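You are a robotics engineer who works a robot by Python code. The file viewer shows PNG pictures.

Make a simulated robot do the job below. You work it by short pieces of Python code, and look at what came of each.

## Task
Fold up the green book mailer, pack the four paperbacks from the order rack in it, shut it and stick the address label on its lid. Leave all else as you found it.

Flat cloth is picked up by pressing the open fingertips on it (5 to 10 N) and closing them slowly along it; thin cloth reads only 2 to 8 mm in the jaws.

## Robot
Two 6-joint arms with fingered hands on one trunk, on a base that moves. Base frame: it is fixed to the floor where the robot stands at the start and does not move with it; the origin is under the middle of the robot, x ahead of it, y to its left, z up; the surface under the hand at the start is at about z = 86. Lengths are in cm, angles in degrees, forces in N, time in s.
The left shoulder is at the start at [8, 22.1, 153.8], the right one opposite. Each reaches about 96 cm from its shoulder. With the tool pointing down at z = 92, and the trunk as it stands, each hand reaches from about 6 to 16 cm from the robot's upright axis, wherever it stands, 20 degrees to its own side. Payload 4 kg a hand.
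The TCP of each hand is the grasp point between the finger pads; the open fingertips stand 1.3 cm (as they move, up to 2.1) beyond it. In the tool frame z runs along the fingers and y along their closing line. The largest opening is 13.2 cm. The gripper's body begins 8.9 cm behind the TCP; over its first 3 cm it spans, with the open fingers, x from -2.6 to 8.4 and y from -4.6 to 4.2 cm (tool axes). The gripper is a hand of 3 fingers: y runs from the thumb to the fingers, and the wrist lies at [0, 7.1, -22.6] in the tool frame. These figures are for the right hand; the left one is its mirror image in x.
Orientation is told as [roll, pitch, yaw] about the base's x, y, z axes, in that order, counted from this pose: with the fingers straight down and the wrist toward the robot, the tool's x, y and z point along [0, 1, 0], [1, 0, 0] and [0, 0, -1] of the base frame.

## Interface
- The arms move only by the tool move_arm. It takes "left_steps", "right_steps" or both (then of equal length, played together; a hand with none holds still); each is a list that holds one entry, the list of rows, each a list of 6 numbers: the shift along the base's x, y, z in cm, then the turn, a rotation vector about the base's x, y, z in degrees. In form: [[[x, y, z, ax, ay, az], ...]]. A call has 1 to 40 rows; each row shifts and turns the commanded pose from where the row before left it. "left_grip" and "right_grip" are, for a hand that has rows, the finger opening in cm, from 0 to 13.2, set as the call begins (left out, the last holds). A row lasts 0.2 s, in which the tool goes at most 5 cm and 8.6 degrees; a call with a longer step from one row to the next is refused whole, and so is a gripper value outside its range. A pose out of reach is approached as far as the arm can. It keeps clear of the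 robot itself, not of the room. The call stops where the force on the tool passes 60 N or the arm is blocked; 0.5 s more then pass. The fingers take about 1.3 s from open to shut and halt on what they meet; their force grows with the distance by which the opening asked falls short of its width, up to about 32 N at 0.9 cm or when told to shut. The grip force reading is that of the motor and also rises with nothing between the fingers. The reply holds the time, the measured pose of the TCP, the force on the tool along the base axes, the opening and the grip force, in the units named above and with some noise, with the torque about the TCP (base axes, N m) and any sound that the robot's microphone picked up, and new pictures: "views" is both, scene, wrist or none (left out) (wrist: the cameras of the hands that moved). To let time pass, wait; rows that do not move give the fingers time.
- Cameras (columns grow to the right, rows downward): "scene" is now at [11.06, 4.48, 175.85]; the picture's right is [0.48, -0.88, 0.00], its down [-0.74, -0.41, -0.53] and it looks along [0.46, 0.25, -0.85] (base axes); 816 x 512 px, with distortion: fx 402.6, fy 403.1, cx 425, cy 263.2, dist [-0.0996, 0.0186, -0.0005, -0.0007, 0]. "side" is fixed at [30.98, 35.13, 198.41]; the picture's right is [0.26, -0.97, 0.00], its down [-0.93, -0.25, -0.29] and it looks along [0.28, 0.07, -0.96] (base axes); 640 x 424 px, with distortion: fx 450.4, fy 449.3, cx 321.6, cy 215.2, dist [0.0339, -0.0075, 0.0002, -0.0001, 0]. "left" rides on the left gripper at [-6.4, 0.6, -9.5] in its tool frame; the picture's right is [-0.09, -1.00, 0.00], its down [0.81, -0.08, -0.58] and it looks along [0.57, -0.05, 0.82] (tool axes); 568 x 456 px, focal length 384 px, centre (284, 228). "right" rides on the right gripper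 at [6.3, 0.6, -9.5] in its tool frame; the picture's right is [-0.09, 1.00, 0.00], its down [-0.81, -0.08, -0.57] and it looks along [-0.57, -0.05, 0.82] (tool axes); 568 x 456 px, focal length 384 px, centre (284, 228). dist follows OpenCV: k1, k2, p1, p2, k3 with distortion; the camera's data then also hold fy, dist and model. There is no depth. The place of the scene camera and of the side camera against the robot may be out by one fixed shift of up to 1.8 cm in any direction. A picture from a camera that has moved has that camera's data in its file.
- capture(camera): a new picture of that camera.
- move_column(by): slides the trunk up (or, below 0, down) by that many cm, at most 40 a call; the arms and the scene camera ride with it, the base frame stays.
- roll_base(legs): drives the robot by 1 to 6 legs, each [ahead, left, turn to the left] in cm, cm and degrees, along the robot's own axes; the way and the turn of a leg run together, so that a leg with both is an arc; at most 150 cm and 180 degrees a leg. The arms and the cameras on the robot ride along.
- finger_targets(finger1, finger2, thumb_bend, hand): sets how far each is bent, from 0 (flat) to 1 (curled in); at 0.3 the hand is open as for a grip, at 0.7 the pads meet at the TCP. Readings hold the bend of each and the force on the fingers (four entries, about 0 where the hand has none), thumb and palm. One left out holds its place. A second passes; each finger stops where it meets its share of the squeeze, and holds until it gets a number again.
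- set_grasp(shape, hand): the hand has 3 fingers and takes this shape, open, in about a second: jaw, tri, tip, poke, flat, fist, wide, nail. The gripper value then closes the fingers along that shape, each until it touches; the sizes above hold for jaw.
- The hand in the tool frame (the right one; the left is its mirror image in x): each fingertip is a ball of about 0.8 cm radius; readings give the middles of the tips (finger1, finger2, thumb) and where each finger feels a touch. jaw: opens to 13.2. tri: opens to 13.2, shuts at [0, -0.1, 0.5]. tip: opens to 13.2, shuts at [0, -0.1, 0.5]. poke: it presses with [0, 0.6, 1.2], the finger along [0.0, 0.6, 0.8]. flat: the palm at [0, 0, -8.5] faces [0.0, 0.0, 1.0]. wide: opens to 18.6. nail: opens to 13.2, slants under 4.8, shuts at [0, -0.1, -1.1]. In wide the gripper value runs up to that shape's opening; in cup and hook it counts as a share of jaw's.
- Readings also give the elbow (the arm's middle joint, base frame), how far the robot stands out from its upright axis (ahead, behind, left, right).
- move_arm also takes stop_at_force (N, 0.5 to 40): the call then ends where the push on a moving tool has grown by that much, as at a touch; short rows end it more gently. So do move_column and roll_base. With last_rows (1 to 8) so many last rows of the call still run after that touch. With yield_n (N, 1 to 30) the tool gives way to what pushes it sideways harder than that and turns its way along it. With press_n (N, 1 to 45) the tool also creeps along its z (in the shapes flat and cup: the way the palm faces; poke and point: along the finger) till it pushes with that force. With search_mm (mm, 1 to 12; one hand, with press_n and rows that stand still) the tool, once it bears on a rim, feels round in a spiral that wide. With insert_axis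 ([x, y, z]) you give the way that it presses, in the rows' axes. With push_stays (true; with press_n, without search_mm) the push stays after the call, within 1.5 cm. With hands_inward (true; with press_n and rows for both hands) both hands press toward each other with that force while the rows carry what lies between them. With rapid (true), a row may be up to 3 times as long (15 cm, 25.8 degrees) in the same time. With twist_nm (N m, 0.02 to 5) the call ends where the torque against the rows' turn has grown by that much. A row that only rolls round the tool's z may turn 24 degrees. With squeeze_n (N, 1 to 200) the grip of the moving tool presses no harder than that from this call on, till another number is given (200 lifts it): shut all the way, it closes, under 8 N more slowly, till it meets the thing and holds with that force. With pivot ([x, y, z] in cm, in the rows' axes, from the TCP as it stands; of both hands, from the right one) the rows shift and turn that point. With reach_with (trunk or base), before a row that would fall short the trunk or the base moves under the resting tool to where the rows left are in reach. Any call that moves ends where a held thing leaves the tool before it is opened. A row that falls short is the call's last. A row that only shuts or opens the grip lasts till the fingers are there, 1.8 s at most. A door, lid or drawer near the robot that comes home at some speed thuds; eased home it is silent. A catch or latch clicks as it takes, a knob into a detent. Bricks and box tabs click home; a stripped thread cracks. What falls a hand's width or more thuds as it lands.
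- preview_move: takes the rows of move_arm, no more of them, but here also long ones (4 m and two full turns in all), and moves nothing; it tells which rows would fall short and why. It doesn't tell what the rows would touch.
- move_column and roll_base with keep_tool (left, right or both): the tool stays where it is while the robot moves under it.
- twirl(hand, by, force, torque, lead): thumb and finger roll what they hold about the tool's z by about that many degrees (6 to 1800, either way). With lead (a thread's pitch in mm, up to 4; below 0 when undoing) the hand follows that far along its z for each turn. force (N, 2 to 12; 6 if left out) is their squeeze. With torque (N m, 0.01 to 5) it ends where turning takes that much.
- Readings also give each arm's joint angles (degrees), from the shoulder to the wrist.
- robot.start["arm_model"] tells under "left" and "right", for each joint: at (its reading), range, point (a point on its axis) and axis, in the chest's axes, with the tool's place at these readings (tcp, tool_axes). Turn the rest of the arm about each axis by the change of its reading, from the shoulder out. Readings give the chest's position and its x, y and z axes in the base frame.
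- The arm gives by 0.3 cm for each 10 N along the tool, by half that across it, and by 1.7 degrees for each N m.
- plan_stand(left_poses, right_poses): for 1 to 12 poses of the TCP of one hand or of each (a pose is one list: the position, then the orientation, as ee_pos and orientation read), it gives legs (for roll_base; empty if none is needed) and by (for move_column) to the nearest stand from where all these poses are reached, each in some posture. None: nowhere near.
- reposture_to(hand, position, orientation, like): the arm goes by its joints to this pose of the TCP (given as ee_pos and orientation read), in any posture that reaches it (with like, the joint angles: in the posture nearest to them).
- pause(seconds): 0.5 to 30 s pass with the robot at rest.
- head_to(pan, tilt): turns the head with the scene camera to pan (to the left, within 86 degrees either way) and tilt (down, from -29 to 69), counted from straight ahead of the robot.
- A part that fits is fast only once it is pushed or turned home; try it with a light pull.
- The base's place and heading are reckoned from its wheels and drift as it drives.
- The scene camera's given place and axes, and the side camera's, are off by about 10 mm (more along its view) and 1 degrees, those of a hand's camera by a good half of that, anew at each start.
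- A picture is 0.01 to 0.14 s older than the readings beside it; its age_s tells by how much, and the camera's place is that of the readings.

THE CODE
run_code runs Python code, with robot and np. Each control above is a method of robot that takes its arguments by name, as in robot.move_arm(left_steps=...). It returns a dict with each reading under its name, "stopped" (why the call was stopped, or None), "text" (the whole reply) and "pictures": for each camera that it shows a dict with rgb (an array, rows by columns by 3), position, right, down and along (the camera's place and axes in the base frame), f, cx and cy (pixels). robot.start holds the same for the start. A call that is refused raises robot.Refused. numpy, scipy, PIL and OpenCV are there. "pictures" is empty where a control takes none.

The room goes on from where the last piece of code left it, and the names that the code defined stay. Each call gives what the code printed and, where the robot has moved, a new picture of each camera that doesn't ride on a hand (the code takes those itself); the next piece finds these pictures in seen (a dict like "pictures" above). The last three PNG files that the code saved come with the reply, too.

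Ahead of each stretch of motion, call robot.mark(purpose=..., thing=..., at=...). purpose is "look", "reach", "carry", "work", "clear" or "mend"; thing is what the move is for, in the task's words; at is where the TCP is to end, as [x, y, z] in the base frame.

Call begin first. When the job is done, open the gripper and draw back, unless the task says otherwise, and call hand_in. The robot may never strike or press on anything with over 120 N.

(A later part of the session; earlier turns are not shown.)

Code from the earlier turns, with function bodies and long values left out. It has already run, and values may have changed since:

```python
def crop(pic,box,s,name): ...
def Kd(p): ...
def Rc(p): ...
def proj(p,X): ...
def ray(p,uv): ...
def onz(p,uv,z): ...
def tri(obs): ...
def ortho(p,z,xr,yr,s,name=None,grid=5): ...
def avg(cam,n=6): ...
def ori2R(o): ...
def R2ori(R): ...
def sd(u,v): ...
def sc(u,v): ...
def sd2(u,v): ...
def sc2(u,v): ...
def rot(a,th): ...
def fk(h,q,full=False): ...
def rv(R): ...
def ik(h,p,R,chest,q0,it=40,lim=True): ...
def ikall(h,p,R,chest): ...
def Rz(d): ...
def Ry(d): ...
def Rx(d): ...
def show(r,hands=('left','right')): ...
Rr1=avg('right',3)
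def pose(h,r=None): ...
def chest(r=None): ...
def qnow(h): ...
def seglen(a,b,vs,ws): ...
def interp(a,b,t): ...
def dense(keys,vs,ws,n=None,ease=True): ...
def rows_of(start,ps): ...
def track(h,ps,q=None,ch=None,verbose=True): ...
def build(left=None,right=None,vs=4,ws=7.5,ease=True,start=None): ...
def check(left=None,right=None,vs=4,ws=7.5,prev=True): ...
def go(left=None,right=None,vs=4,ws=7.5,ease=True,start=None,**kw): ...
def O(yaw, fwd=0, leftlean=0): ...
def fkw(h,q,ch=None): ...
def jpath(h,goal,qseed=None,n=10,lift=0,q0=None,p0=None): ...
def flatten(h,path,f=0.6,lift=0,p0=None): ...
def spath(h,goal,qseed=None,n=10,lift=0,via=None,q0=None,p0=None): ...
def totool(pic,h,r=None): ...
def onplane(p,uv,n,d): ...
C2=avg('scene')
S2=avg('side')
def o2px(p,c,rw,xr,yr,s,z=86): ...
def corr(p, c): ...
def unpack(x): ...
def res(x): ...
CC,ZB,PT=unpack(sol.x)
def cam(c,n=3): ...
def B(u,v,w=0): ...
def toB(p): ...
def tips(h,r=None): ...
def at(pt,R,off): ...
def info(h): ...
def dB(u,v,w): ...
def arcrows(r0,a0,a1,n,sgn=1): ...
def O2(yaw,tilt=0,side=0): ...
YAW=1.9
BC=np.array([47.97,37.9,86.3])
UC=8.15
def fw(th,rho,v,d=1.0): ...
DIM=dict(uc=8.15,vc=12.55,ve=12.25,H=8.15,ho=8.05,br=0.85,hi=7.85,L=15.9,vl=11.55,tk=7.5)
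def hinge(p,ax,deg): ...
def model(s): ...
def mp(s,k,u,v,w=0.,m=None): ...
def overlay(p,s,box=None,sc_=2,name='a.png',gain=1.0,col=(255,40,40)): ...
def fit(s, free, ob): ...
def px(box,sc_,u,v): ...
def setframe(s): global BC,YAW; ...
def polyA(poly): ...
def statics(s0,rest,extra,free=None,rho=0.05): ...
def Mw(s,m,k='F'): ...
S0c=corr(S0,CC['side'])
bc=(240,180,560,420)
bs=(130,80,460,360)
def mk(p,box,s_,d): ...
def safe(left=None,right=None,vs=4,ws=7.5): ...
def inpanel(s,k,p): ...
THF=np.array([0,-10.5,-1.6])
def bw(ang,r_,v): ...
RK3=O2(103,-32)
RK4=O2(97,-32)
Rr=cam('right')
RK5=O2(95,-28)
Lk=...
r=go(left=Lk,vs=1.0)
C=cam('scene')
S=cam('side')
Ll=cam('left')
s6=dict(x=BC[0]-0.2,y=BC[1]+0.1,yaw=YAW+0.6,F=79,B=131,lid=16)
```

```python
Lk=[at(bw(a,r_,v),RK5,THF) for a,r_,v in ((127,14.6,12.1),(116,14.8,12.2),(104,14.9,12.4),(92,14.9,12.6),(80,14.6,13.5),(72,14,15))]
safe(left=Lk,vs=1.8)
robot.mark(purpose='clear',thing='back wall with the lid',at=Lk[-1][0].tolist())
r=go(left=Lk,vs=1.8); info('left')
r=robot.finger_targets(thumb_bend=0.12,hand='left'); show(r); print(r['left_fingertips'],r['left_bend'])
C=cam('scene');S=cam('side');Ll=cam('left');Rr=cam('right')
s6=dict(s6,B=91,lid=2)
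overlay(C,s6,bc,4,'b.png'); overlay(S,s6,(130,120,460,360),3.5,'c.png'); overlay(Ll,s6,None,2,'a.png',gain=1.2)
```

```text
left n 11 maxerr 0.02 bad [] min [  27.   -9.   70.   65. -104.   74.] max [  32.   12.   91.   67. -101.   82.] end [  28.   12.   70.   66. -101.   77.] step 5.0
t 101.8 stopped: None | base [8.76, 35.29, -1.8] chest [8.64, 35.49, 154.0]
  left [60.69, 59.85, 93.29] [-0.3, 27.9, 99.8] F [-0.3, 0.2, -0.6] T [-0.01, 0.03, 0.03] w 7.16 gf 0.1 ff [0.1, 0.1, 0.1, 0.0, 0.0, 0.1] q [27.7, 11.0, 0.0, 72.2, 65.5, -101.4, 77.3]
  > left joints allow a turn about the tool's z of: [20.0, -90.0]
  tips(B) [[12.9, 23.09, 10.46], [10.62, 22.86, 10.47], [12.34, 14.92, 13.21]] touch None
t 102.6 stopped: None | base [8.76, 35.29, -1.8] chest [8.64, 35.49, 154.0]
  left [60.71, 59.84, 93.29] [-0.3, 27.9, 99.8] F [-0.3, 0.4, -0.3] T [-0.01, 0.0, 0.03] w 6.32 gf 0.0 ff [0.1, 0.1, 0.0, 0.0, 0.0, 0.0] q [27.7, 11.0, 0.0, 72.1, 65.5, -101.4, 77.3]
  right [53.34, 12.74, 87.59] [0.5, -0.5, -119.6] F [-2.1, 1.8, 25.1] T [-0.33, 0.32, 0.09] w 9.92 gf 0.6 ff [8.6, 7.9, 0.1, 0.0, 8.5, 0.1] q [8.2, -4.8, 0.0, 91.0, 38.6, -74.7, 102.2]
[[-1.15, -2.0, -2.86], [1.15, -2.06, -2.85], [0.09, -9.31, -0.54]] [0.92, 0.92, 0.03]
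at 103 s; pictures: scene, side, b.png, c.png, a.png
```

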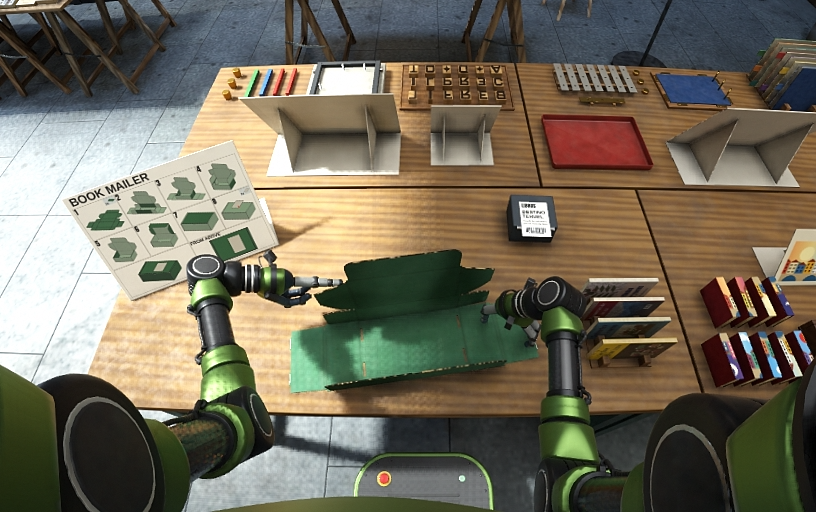

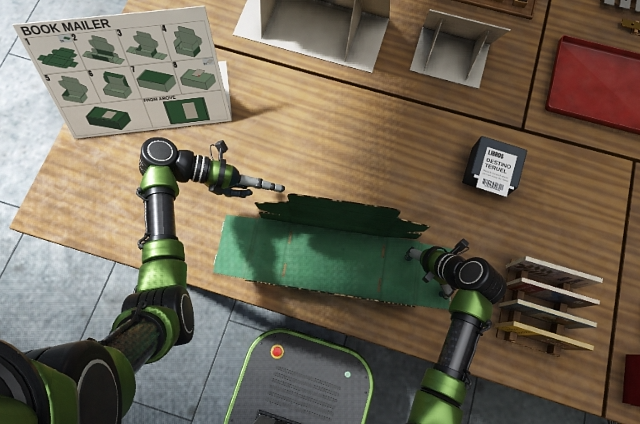

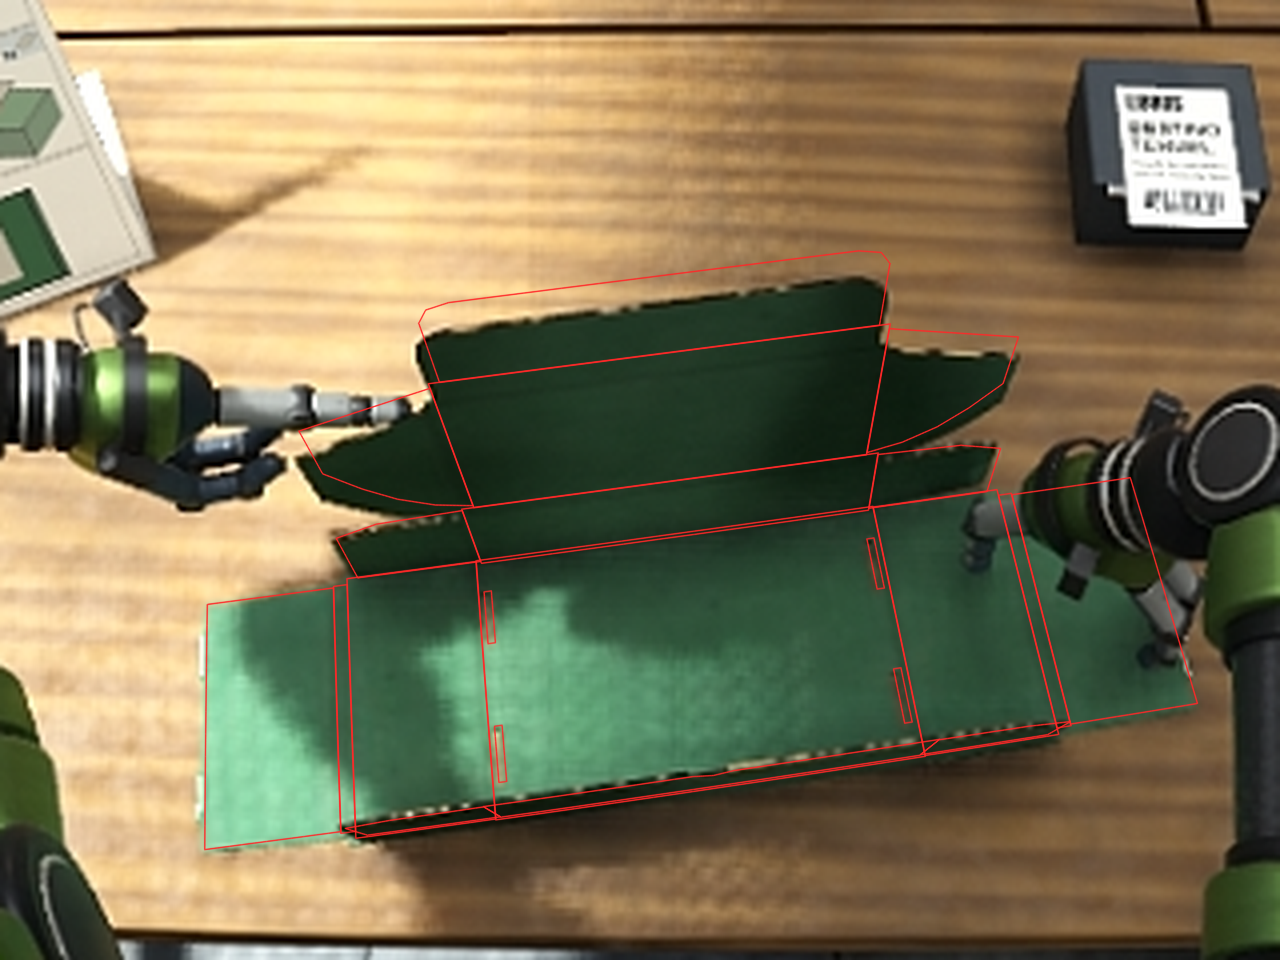

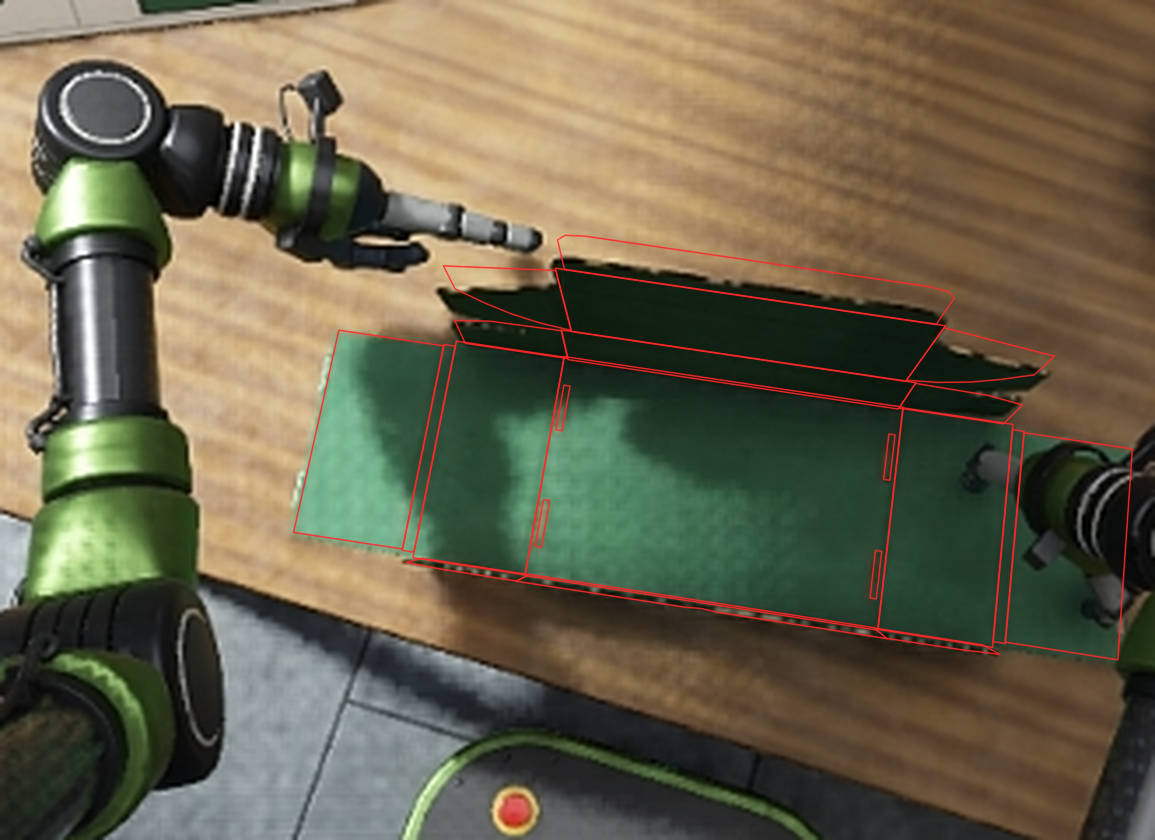

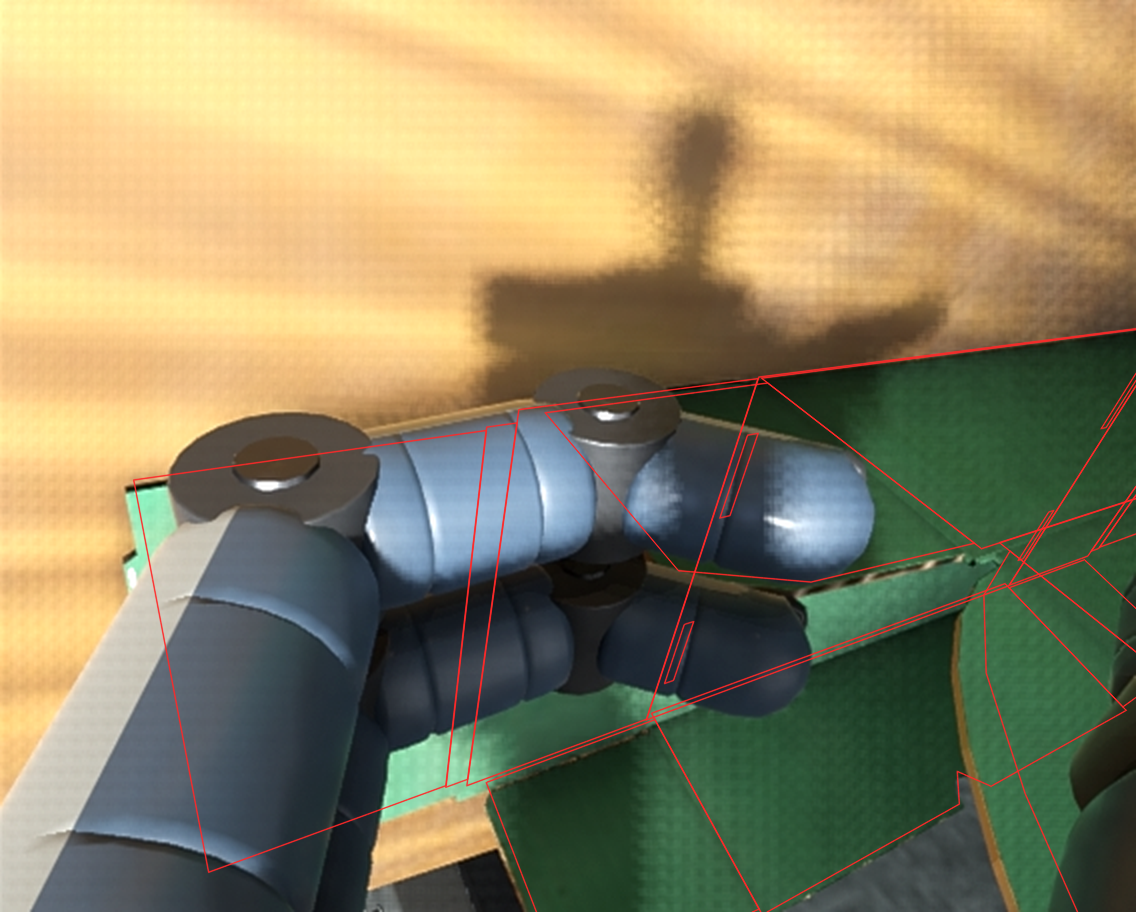

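```python
s6=dict(s6,B=92,lid=4,F=80); setframe(s6)
THF=np.array([0,-9.5,-0.65])
def ear(e,su,sv,rho=5.6,w=4.6,d=1.05):
    t=np.radians(e); return B(su*(UC+0.15-rho*np.sin(t)+d*np.cos(t)),sv*(12.25+rho*np.cos(t)+d*np.sin(t)),w)
RE=O2(90,-22)
Lk=[at(B(12,17,9),O2(92,-25),THF),at(B(10.6,17.8,5.0),RE,THF)]+[at(ear(e,1,1),RE,THF) for e in (0,15,30,45,60,75,90,105,118,131)]
safe(left=Lk,vs=1.4)
robot.mark(purpose='work',thing='fold in the back left ear',at=Lk[-1][0].tolist())
r=go(left=Lk,vs=1.4); info('left'); print(r['left_fingertips'],r['left_bend'])
C=cam('scene');S=cam('side');Ll=cam('left')
s7=dict(s6,eBL=130)
bs=(130,120,460,360)
overlay(C,s7,bc,4,'b.png'); overlay(S,s7,bs,3.5,'c.png'); overlay(Ll,s7,None,2,'a.png',gain=1.2)
```

```text
left n 17 maxerr 0.01 bad [] min [  21.   -1.   58.   56. -103.   65.] max [ 32.  15.  78.  65. -95.  76.] end [ 21.  -1.  78.  60. -95.  72.] step 3.0
t 106.5 stopped: None | base [8.76, 35.29, -1.8] chest [8.6, 35.48, 154.0]
  left [52.46, 53.68, 86.58] [0.3, 21.9, 96.3] F [-0.2, 2.2, 0.1] T [-0.07, -0.04, -0.08] w 6.3 gf 0.6 ff [0.0, 0.1, 0.1, 0.0, 1.2, 0.0] q [21.0, -1.5, 0.0, 78.6, 59.7, -94.8, 72.9]
  > left joints allow a turn about the tool's z of: [40.0, -90.0]
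  tips(B) [[4.5, 17.14, 3.67], [2.2, 17.08, 3.7], [3.28, 9.49, 4.25]] touch [None, None, [-0.51, -10.28, -0.29]]
[[-1.15, -2.0, -2.86], [1.15, -2.06, -2.85], [0.09, -9.31, -0.54]] [0.92, 0.92, 0.14]
at 107 s; pictures: scene, side, b.png, c.png, a.png
```

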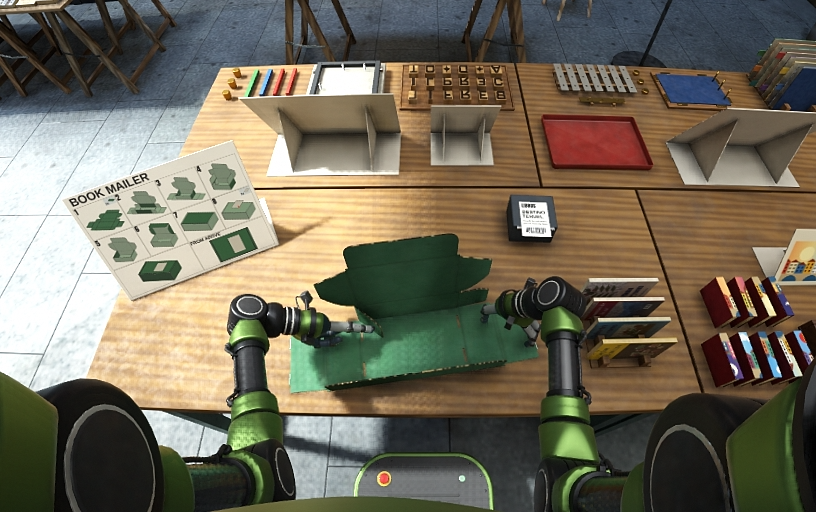

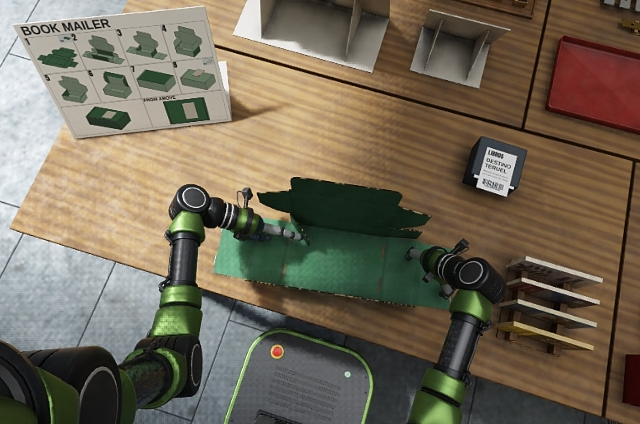

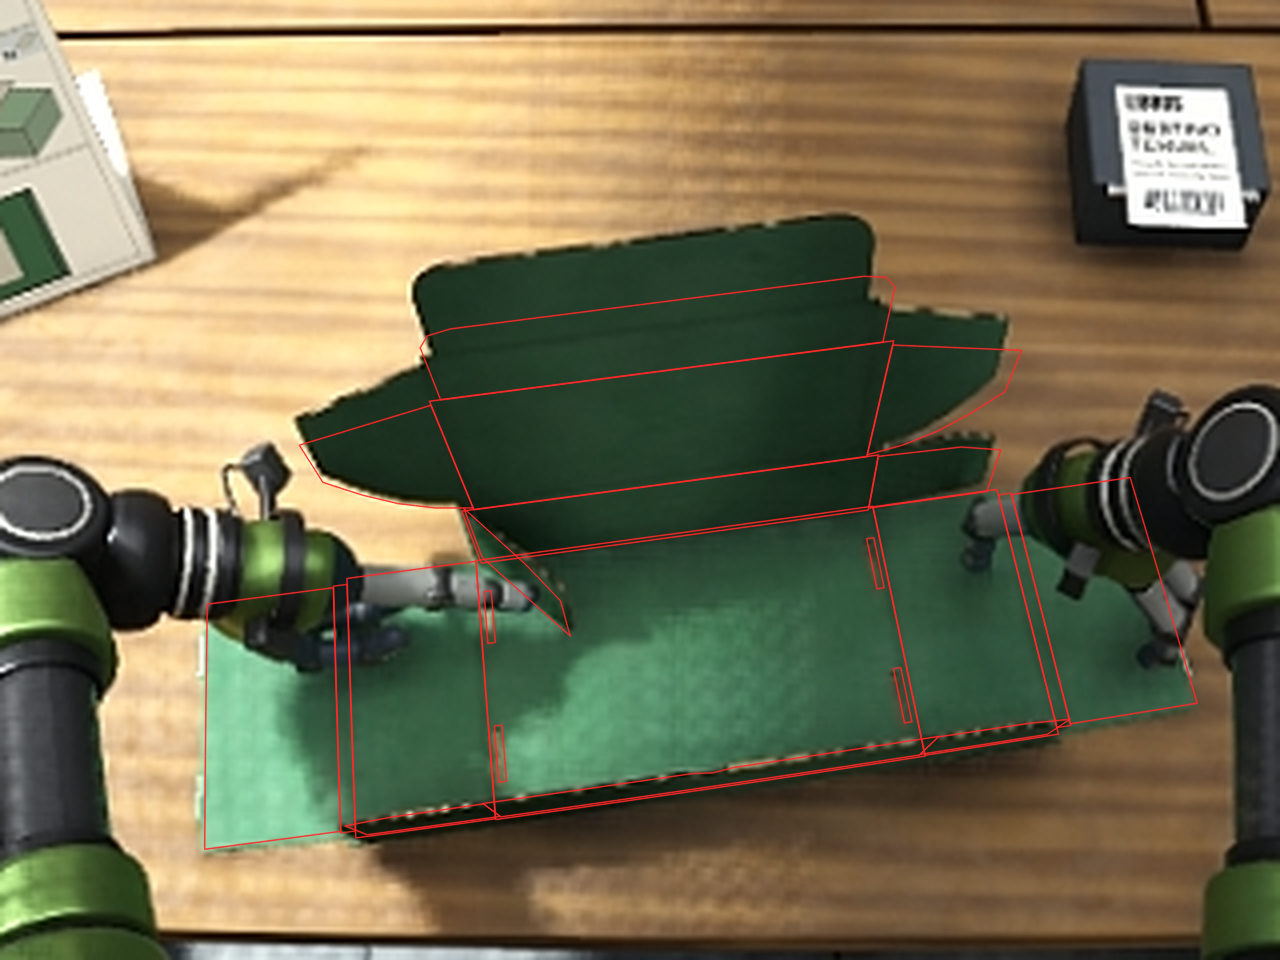

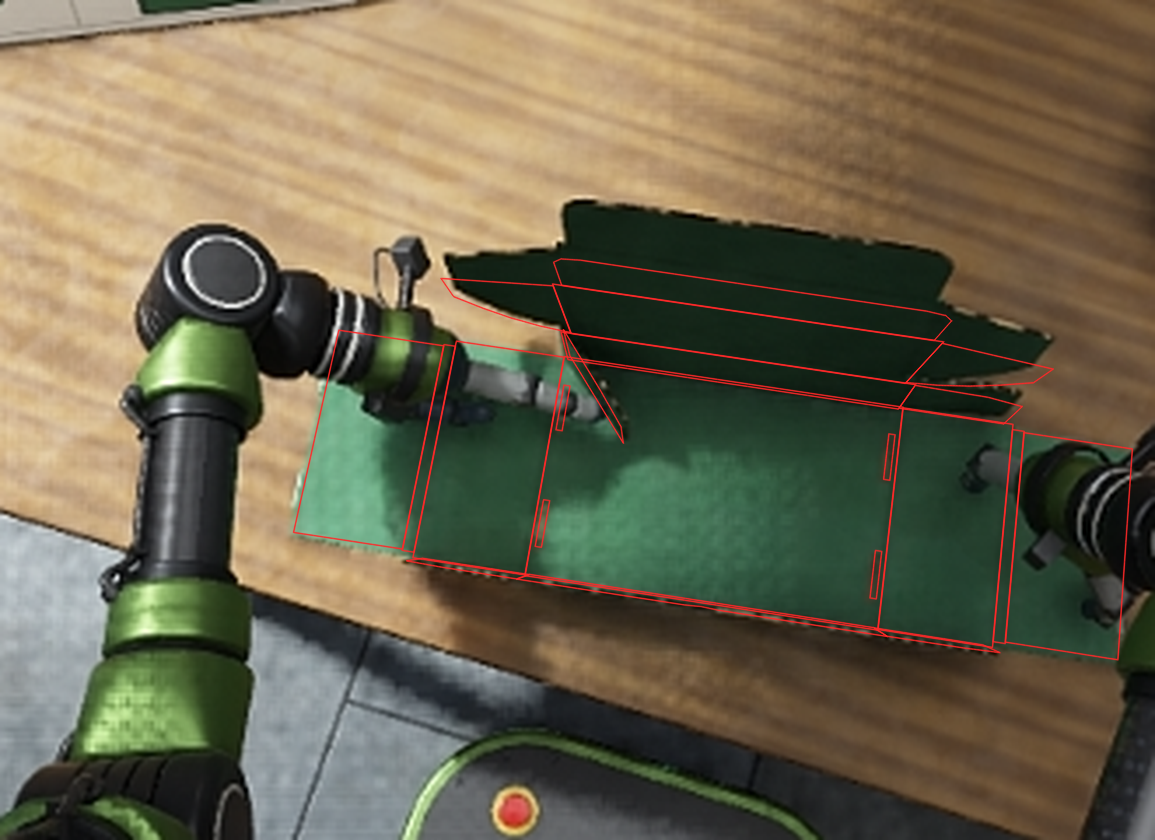

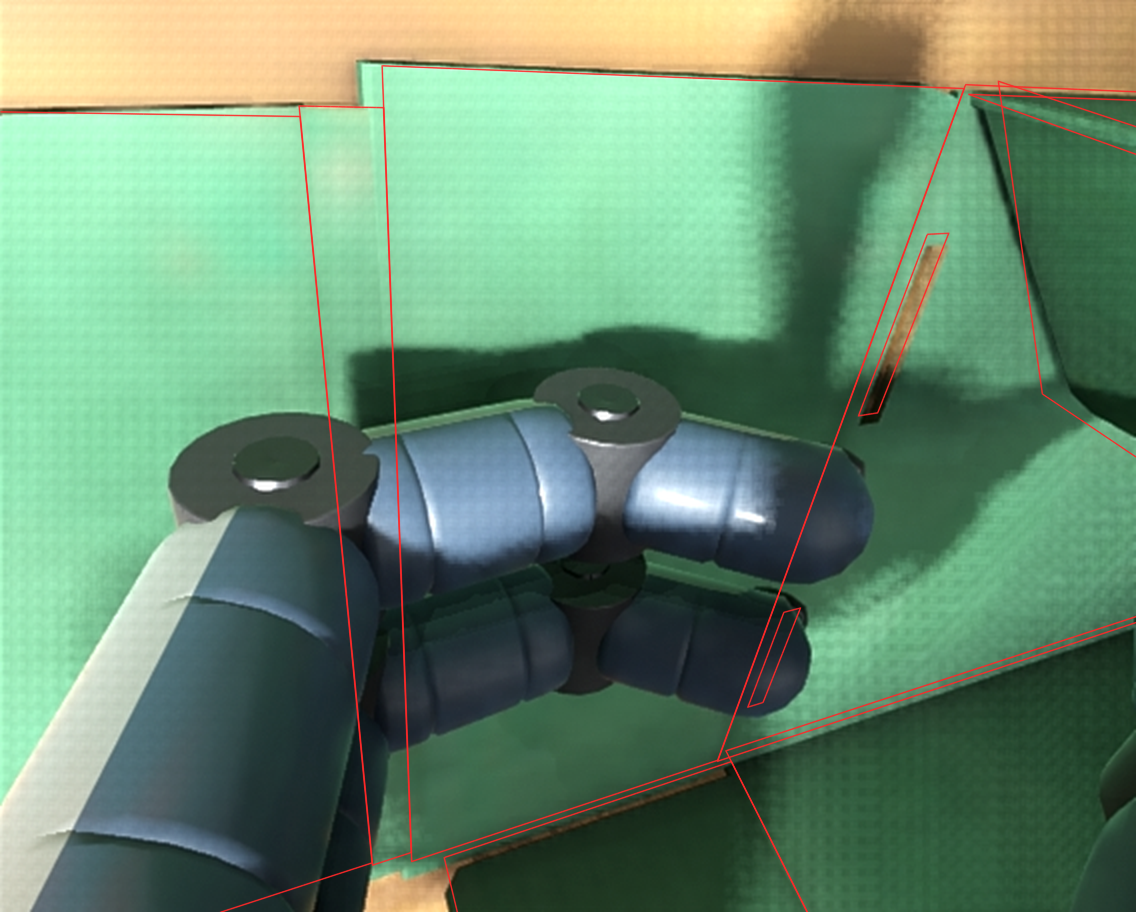

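```python
DIM['ho']=8.2; DIM['br']=0.72
RE2=O2(90,-20)
La=[at(B(2.3,13,4.6),RE,THF),at(B(0,19,4.8),RE,THF),at(B(-5,22.4,4.8),RE2,THF),at(B(-10,22.2,4.6),RE2,THF),at(B(-11.2,19.5,4.4),RE2,THF),at(B(-10.6,17.8,4.3),RE2,THF)]
Lb=[at(ear(e,-1,1,w=4.3)+dB(du,0,0),RE2,THF) for e,du in ((0,0),(15,0),(30,0),(45,0),(60,0),(75,0),(90,-0.1),(105,-0.3),(118,-0.5),(130,-0.7))]
safe(left=La+Lb,vs=1.6)
robot.mark(purpose='reach',thing='front left ear',at=La[-1][0].tolist())
r=go(left=La,vs=2.5); info('left')
robot.mark(purpose='work',thing='fold in the front left ear',at=Lb[-1][0].tolist())
r=go(left=Lb,vs=1.4); info('left'); print(r['left_fingertips'],r['left_bend'])
C=cam('scene');S=cam('side');Ll=cam('left')
s7=dict(s6,eBL=90,eFL=130,B=88,lid=2)
overlay(C,s7,bc,4,'b.png'); overlay(S,s7,bs,3.5,'c.png'); overlay(Ll,s7,None,2,'a.png',gain=1.2)
```

```text
left n 27 maxerr 1.89 bad [11, 12, 13, 14, 15] min [  22.  -15.   77.   46. -115.   55.] max [ 51.  -0.  92.  59. -96.  72.] end [ 24. -12.  90.  57. -97.  71.] step 3.0
left hand would fall short: row 12, 13, 14 (row 12: joint 5 at its end (1 is at the shoulder); short by 0.9 cm and 0.0 degrees; another posture of the arm reaches the last pose; with reach_with the robot looks for a place from which the rows are in reach)
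left fingertips at the last pose, as now bent (base frame): [[46.4, 52.3, 90.2], [44.0, 52.1, 90.2], [46.0, 44.6, 90.5]]
Traceback (most recent call last):
  File "code53", line 6, in <module>
    safe(left=La+Lb,vs=1.6)
    ~~~~^^^^^^^^^^^^^^^^^^^
  File "code45", line 6, in safe
    if 'every row is in reach' not in t: print(t); raise RuntimeError('not in reach')
                                                   ^^^^^^^^^^^^^^^^^^^^^^^^^^^^^^^^^^
RuntimeError: not in reach
at 107 s; pictures: scene, side
```

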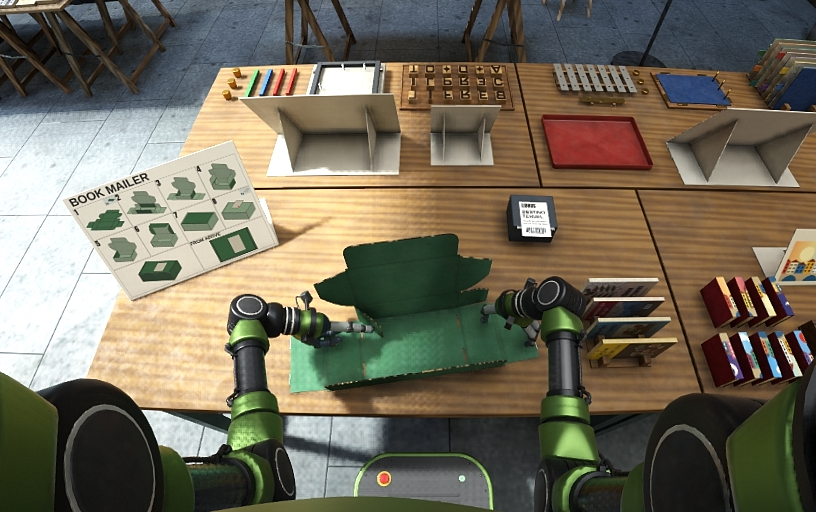

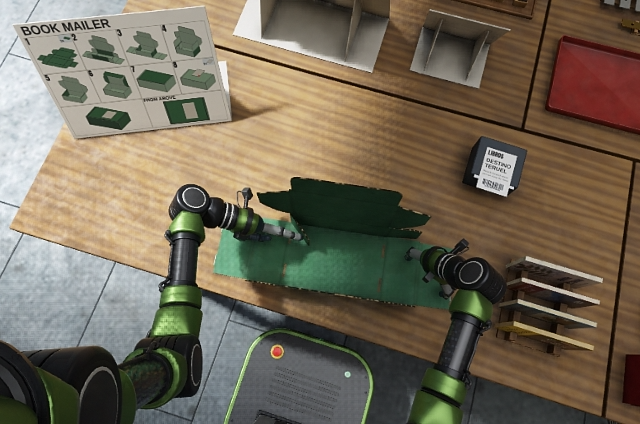

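```python
RE2=O2(106,-18)
La=[at(B(2.3,13,4.6),RE,THF),at(B(0,19,4.8),O2(95,-21),THF),at(B(-5,22.4,4.8),O2(102,-19),THF),at(B(-10,22.2,4.6),RE2,THF),at(B(-11.2,19.5,4.4),RE2,THF),at(B(-10.6,17.8,4.3),RE2,THF)]
Lb=[at(ear(e,-1,1,w=4.3)+dB(du,0,0),O2(106-e*0.12,-18),THF) for e,du in ((0,0),(15,0),(30,0),(45,0),(60,0),(75,0),(90,-0.1),(105,-0.3),(118,-0.5),(130,-0.7))]
safe(left=La+Lb,vs=1.6)
robot.mark(purpose='reach',thing='front left ear',at=La[-1][0].tolist())
r=go(left=La,vs=2.5); info('left')
robot.mark(purpose='work',thing='fold in the front left ear',at=Lb[-1][0].tolist())
r=go(left=Lb,vs=1.4); info('left'); print(r['left_fingertips'],r['left_bend'])
C=cam('scene');S=cam('side');Ll=cam('left')
s7=dict(s6,eBL=90,eFL=130,B=88,lid=2)
overlay(C,s7,bc,4,'b.png'); overlay(S,s7,bs,3.5,'c.png'); overlay(Ll,s7,None,2,'a.png',gain=1.2)
```

```text
left n 28 maxerr 0.01 bad [] min [  23.  -24.   77.   48. -112.   59.] max [ 60.  -1. 100.  59. -96.  73.] end [ 23. -13.  92.  56. -96.  73.] step 4.0
t 109.8 stopped: None | base [8.76, 35.29, -1.8] chest [8.55, 35.44, 154.0]
  left [35.07, 60.26, 87.07] [-0.2, 17.6, 111.9] F [0.2, 0.1, 0.5] T [-0.03, -0.01, 0.01] w 6.33 gf 0.0 ff [0.0, 0.1, 0.0, 0.0, 0.1, 0.1] q [53.8, -24.7, 0.0, 101.1, 50.0, -106.1, 61.5]
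  > left joints allow a turn about the tool's z of: [20.0, 0.0]
  tips(B) [[-11.88, 25.63, 4.1], [-14.07, 24.94, 4.11], [-10.89, 17.86, 4.17]] touch None
t 112.9 stopped: None | base [8.76, 35.29, -1.8] chest [8.58, 35.46, 154.0]
  left [45.04, 53.42, 87.04] [0.1, 18.3, 96.8] F [0.8, 1.3, 1.2] T [-0.06, 0.01, 0.06] w 6.29 gf 0.2 ff [0.0, 0.1, 0.1, 0.1, 1.2, 0.1] q [22.9, -13.5, 0.0, 92.5, 55.9, -95.9, 73.5]
  > left joints allow a turn about the tool's z of: [40.0, -50.0]
  tips(B) [[-2.9, 17.47, 4.08], [-5.2, 17.38, 4.09], [-3.96, 9.82, 4.21]] touch [None, None, [0.5, -10.38, -0.35]]
[[-1.15, -2.0, -2.86], [1.15, -2.06, -2.85], [-0.01, -9.29, -0.58]] [0.92, 0.92, 0.14]
at 113 s; pictures: scene, side, b.png, c.png, a.png
```

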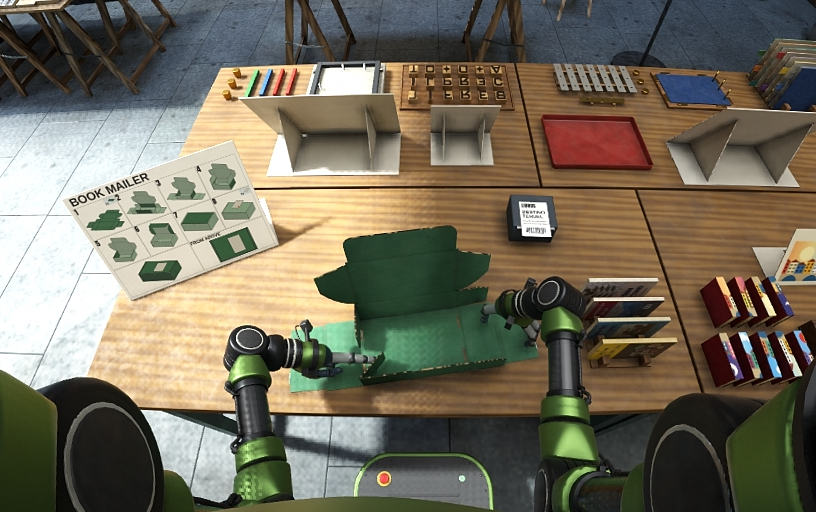

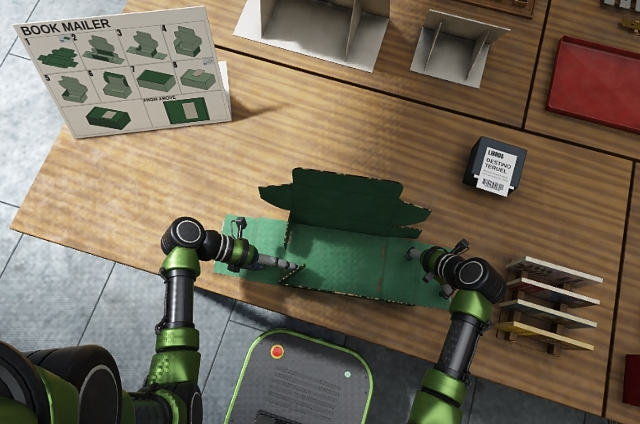

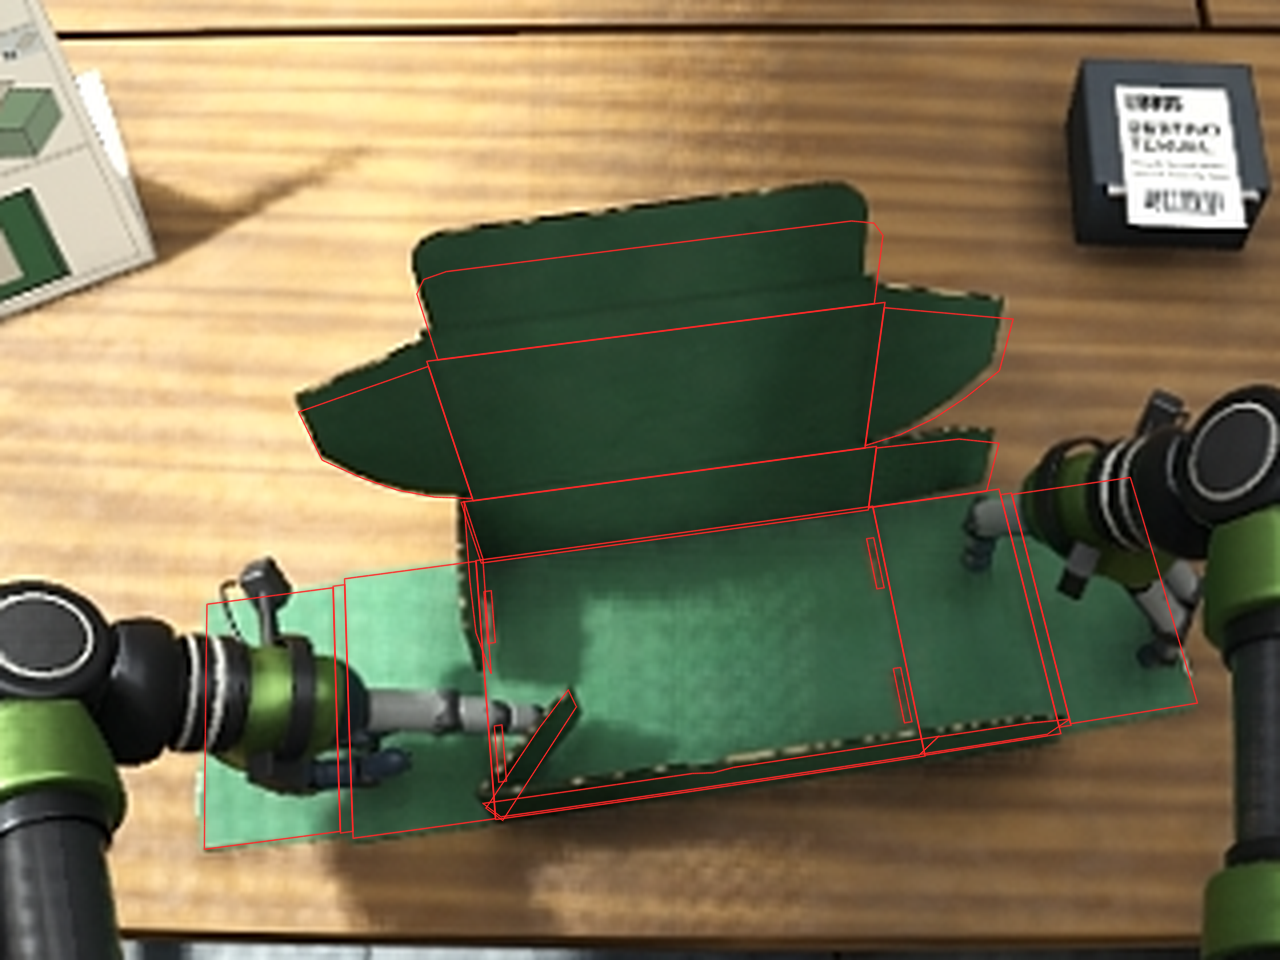

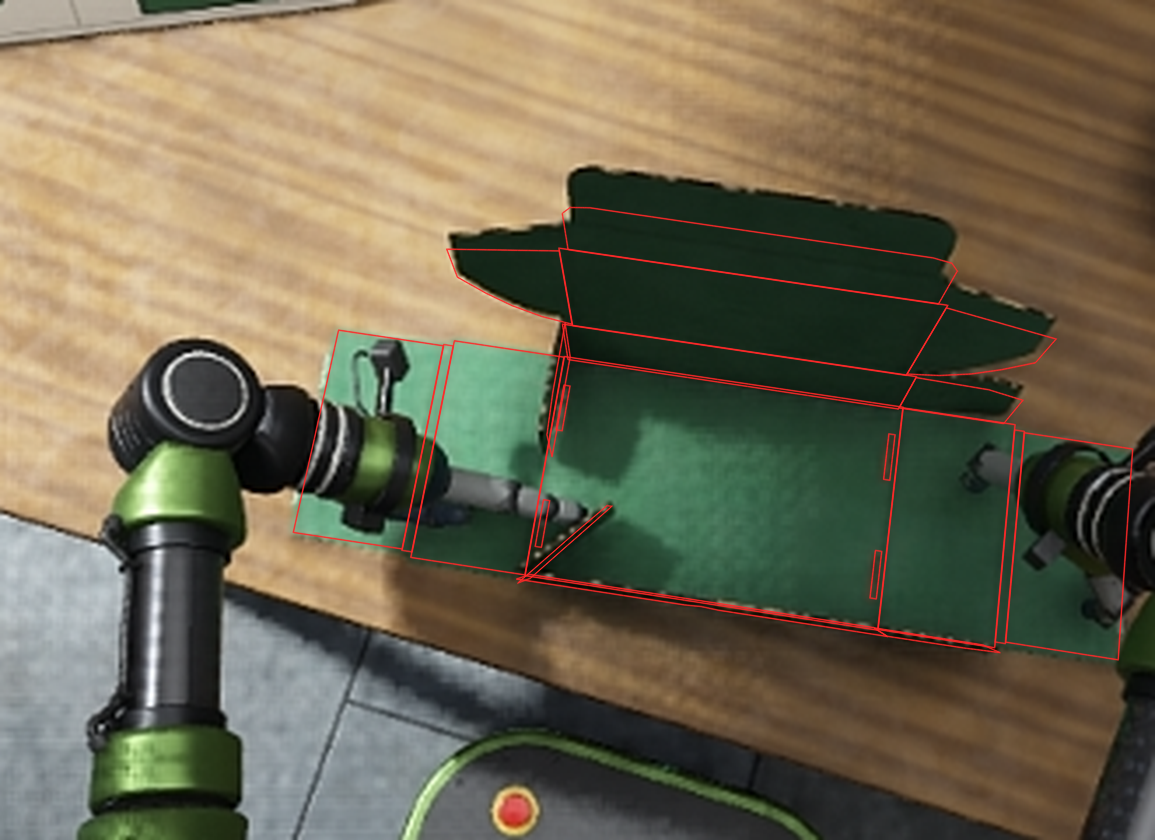

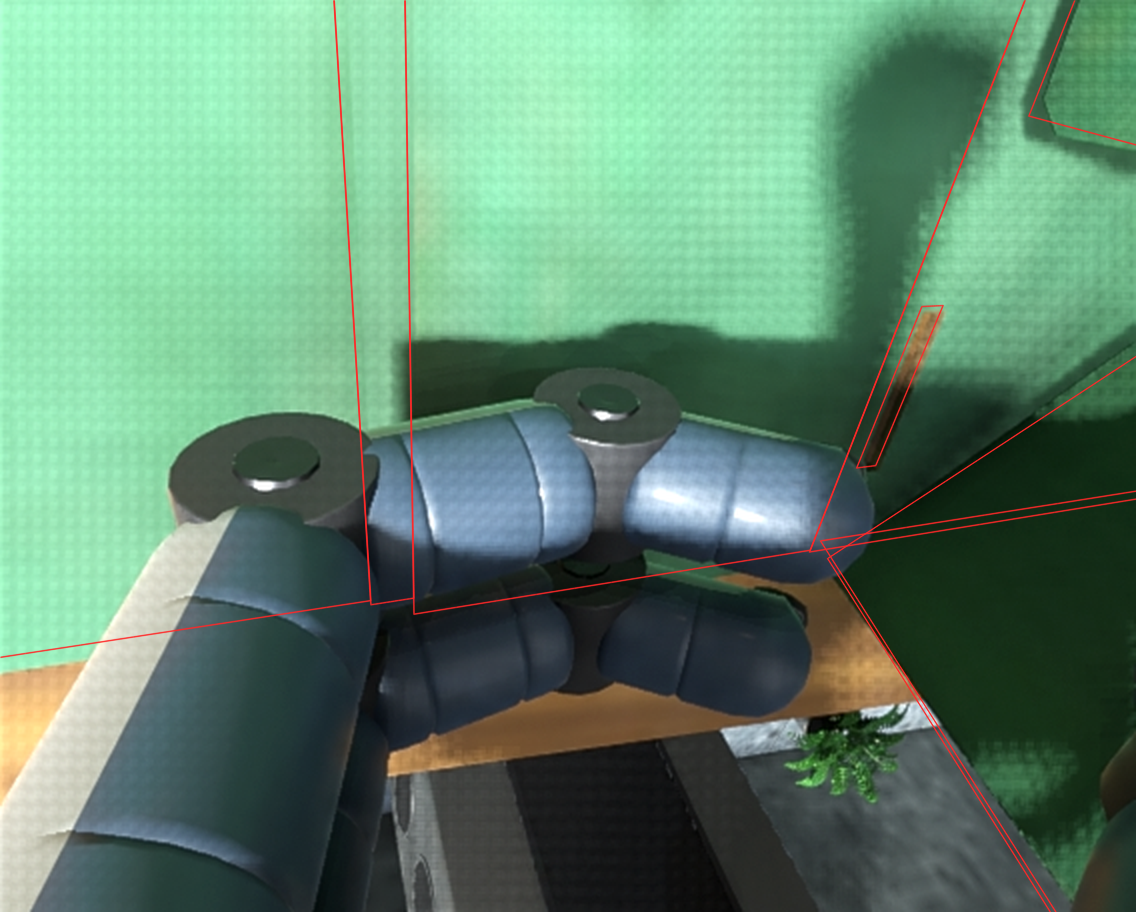

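```python
C2c=corr(C2,CC['scene']); S2c=corr(S2,CC['side']); Rr1c=corr(Rr1,CC['right'])
crop(C2,(565,270,690,380),9,'a.png'); crop(C2,(495,185,570,250),12,'b.png')
BK={}
for k,a,b in (('b4L',(380,692),(264,556)),('b4R',(765,803),(616,730)),('b1L',(322,1017),(135,829)),('b1R',(718,1139),(513,1027))):
    print(k,onz(S0c,sd2(*a),97.5)[0])
for k,a,b in (('labFL',(133,335),(664,668)),('labFR',(286,384),(660,793)),('labBL',(186,135),(993,656)),('labBR',(339,180),(946,784)),('boxFLbot',(62,312),(727,492)),('boxBLtop',(158,83),(1075,612))):
    print(k,tri([(S0c,sd2(*a)),(Rr1c,np.array(b)/2)]))
for k,a,b in (('b4Lbot',(279,735),(366,748)),('b3Lbot',(266,826),(275,756)),('b2Lbot',(244,927),(182,759)),('b1Lbot',(222,1038),(92,764))):
    print(k,tri([(S0c,sd2(*a)),(Rr1c,np.array(b)/2)]))
```

```text
b4L [60.37 -6.33 97.5 ]
b4R [ 59.76 -23.37  97.5 ]
b1L [45.38 -5.73 97.5 ]
b1R [ 44.71 -22.58  97.5 ]
labFL (array([76.27,  6.18, 93.84]), [0.19100275751287552, 0.5945665433978083])
labFR (array([75.61, -1.37, 94.06]), [0.38293183825550037, 1.1097598620555964])
labBL (array([87.68,  5.39, 93.92]), [0.506764392130674, 2.0305737413635403])
labBR (array([87.16, -2.35, 94.02]), [0.6357973819902765, 2.1714086199645135])
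boxFLbot (array([79.78,  8.08, 86.7 ]), [0.07406780602775145, 0.16207998952738412])
boxBLtop (array([90.12,  7.21, 93.87]), [0.18873674609195487, 0.8061240611925211])
b4Lbot (array([60.24, -6.08, 87.34]), [1.0193780621147928, 2.249828500585262])
b3Lbot (array([55.43, -5.94, 87.56]), [0.5369887201673738, 1.1405681712950955])
b2Lbot (array([50.32, -5.65, 87.47]), [0.5734697793294632, 1.1978849603270834])
b1Lbot (array([44.98, -5.61, 87.21]), [1.2248035815476146, 2.5656620783512443])
at 113 s; pictures: a.png, b.png
```

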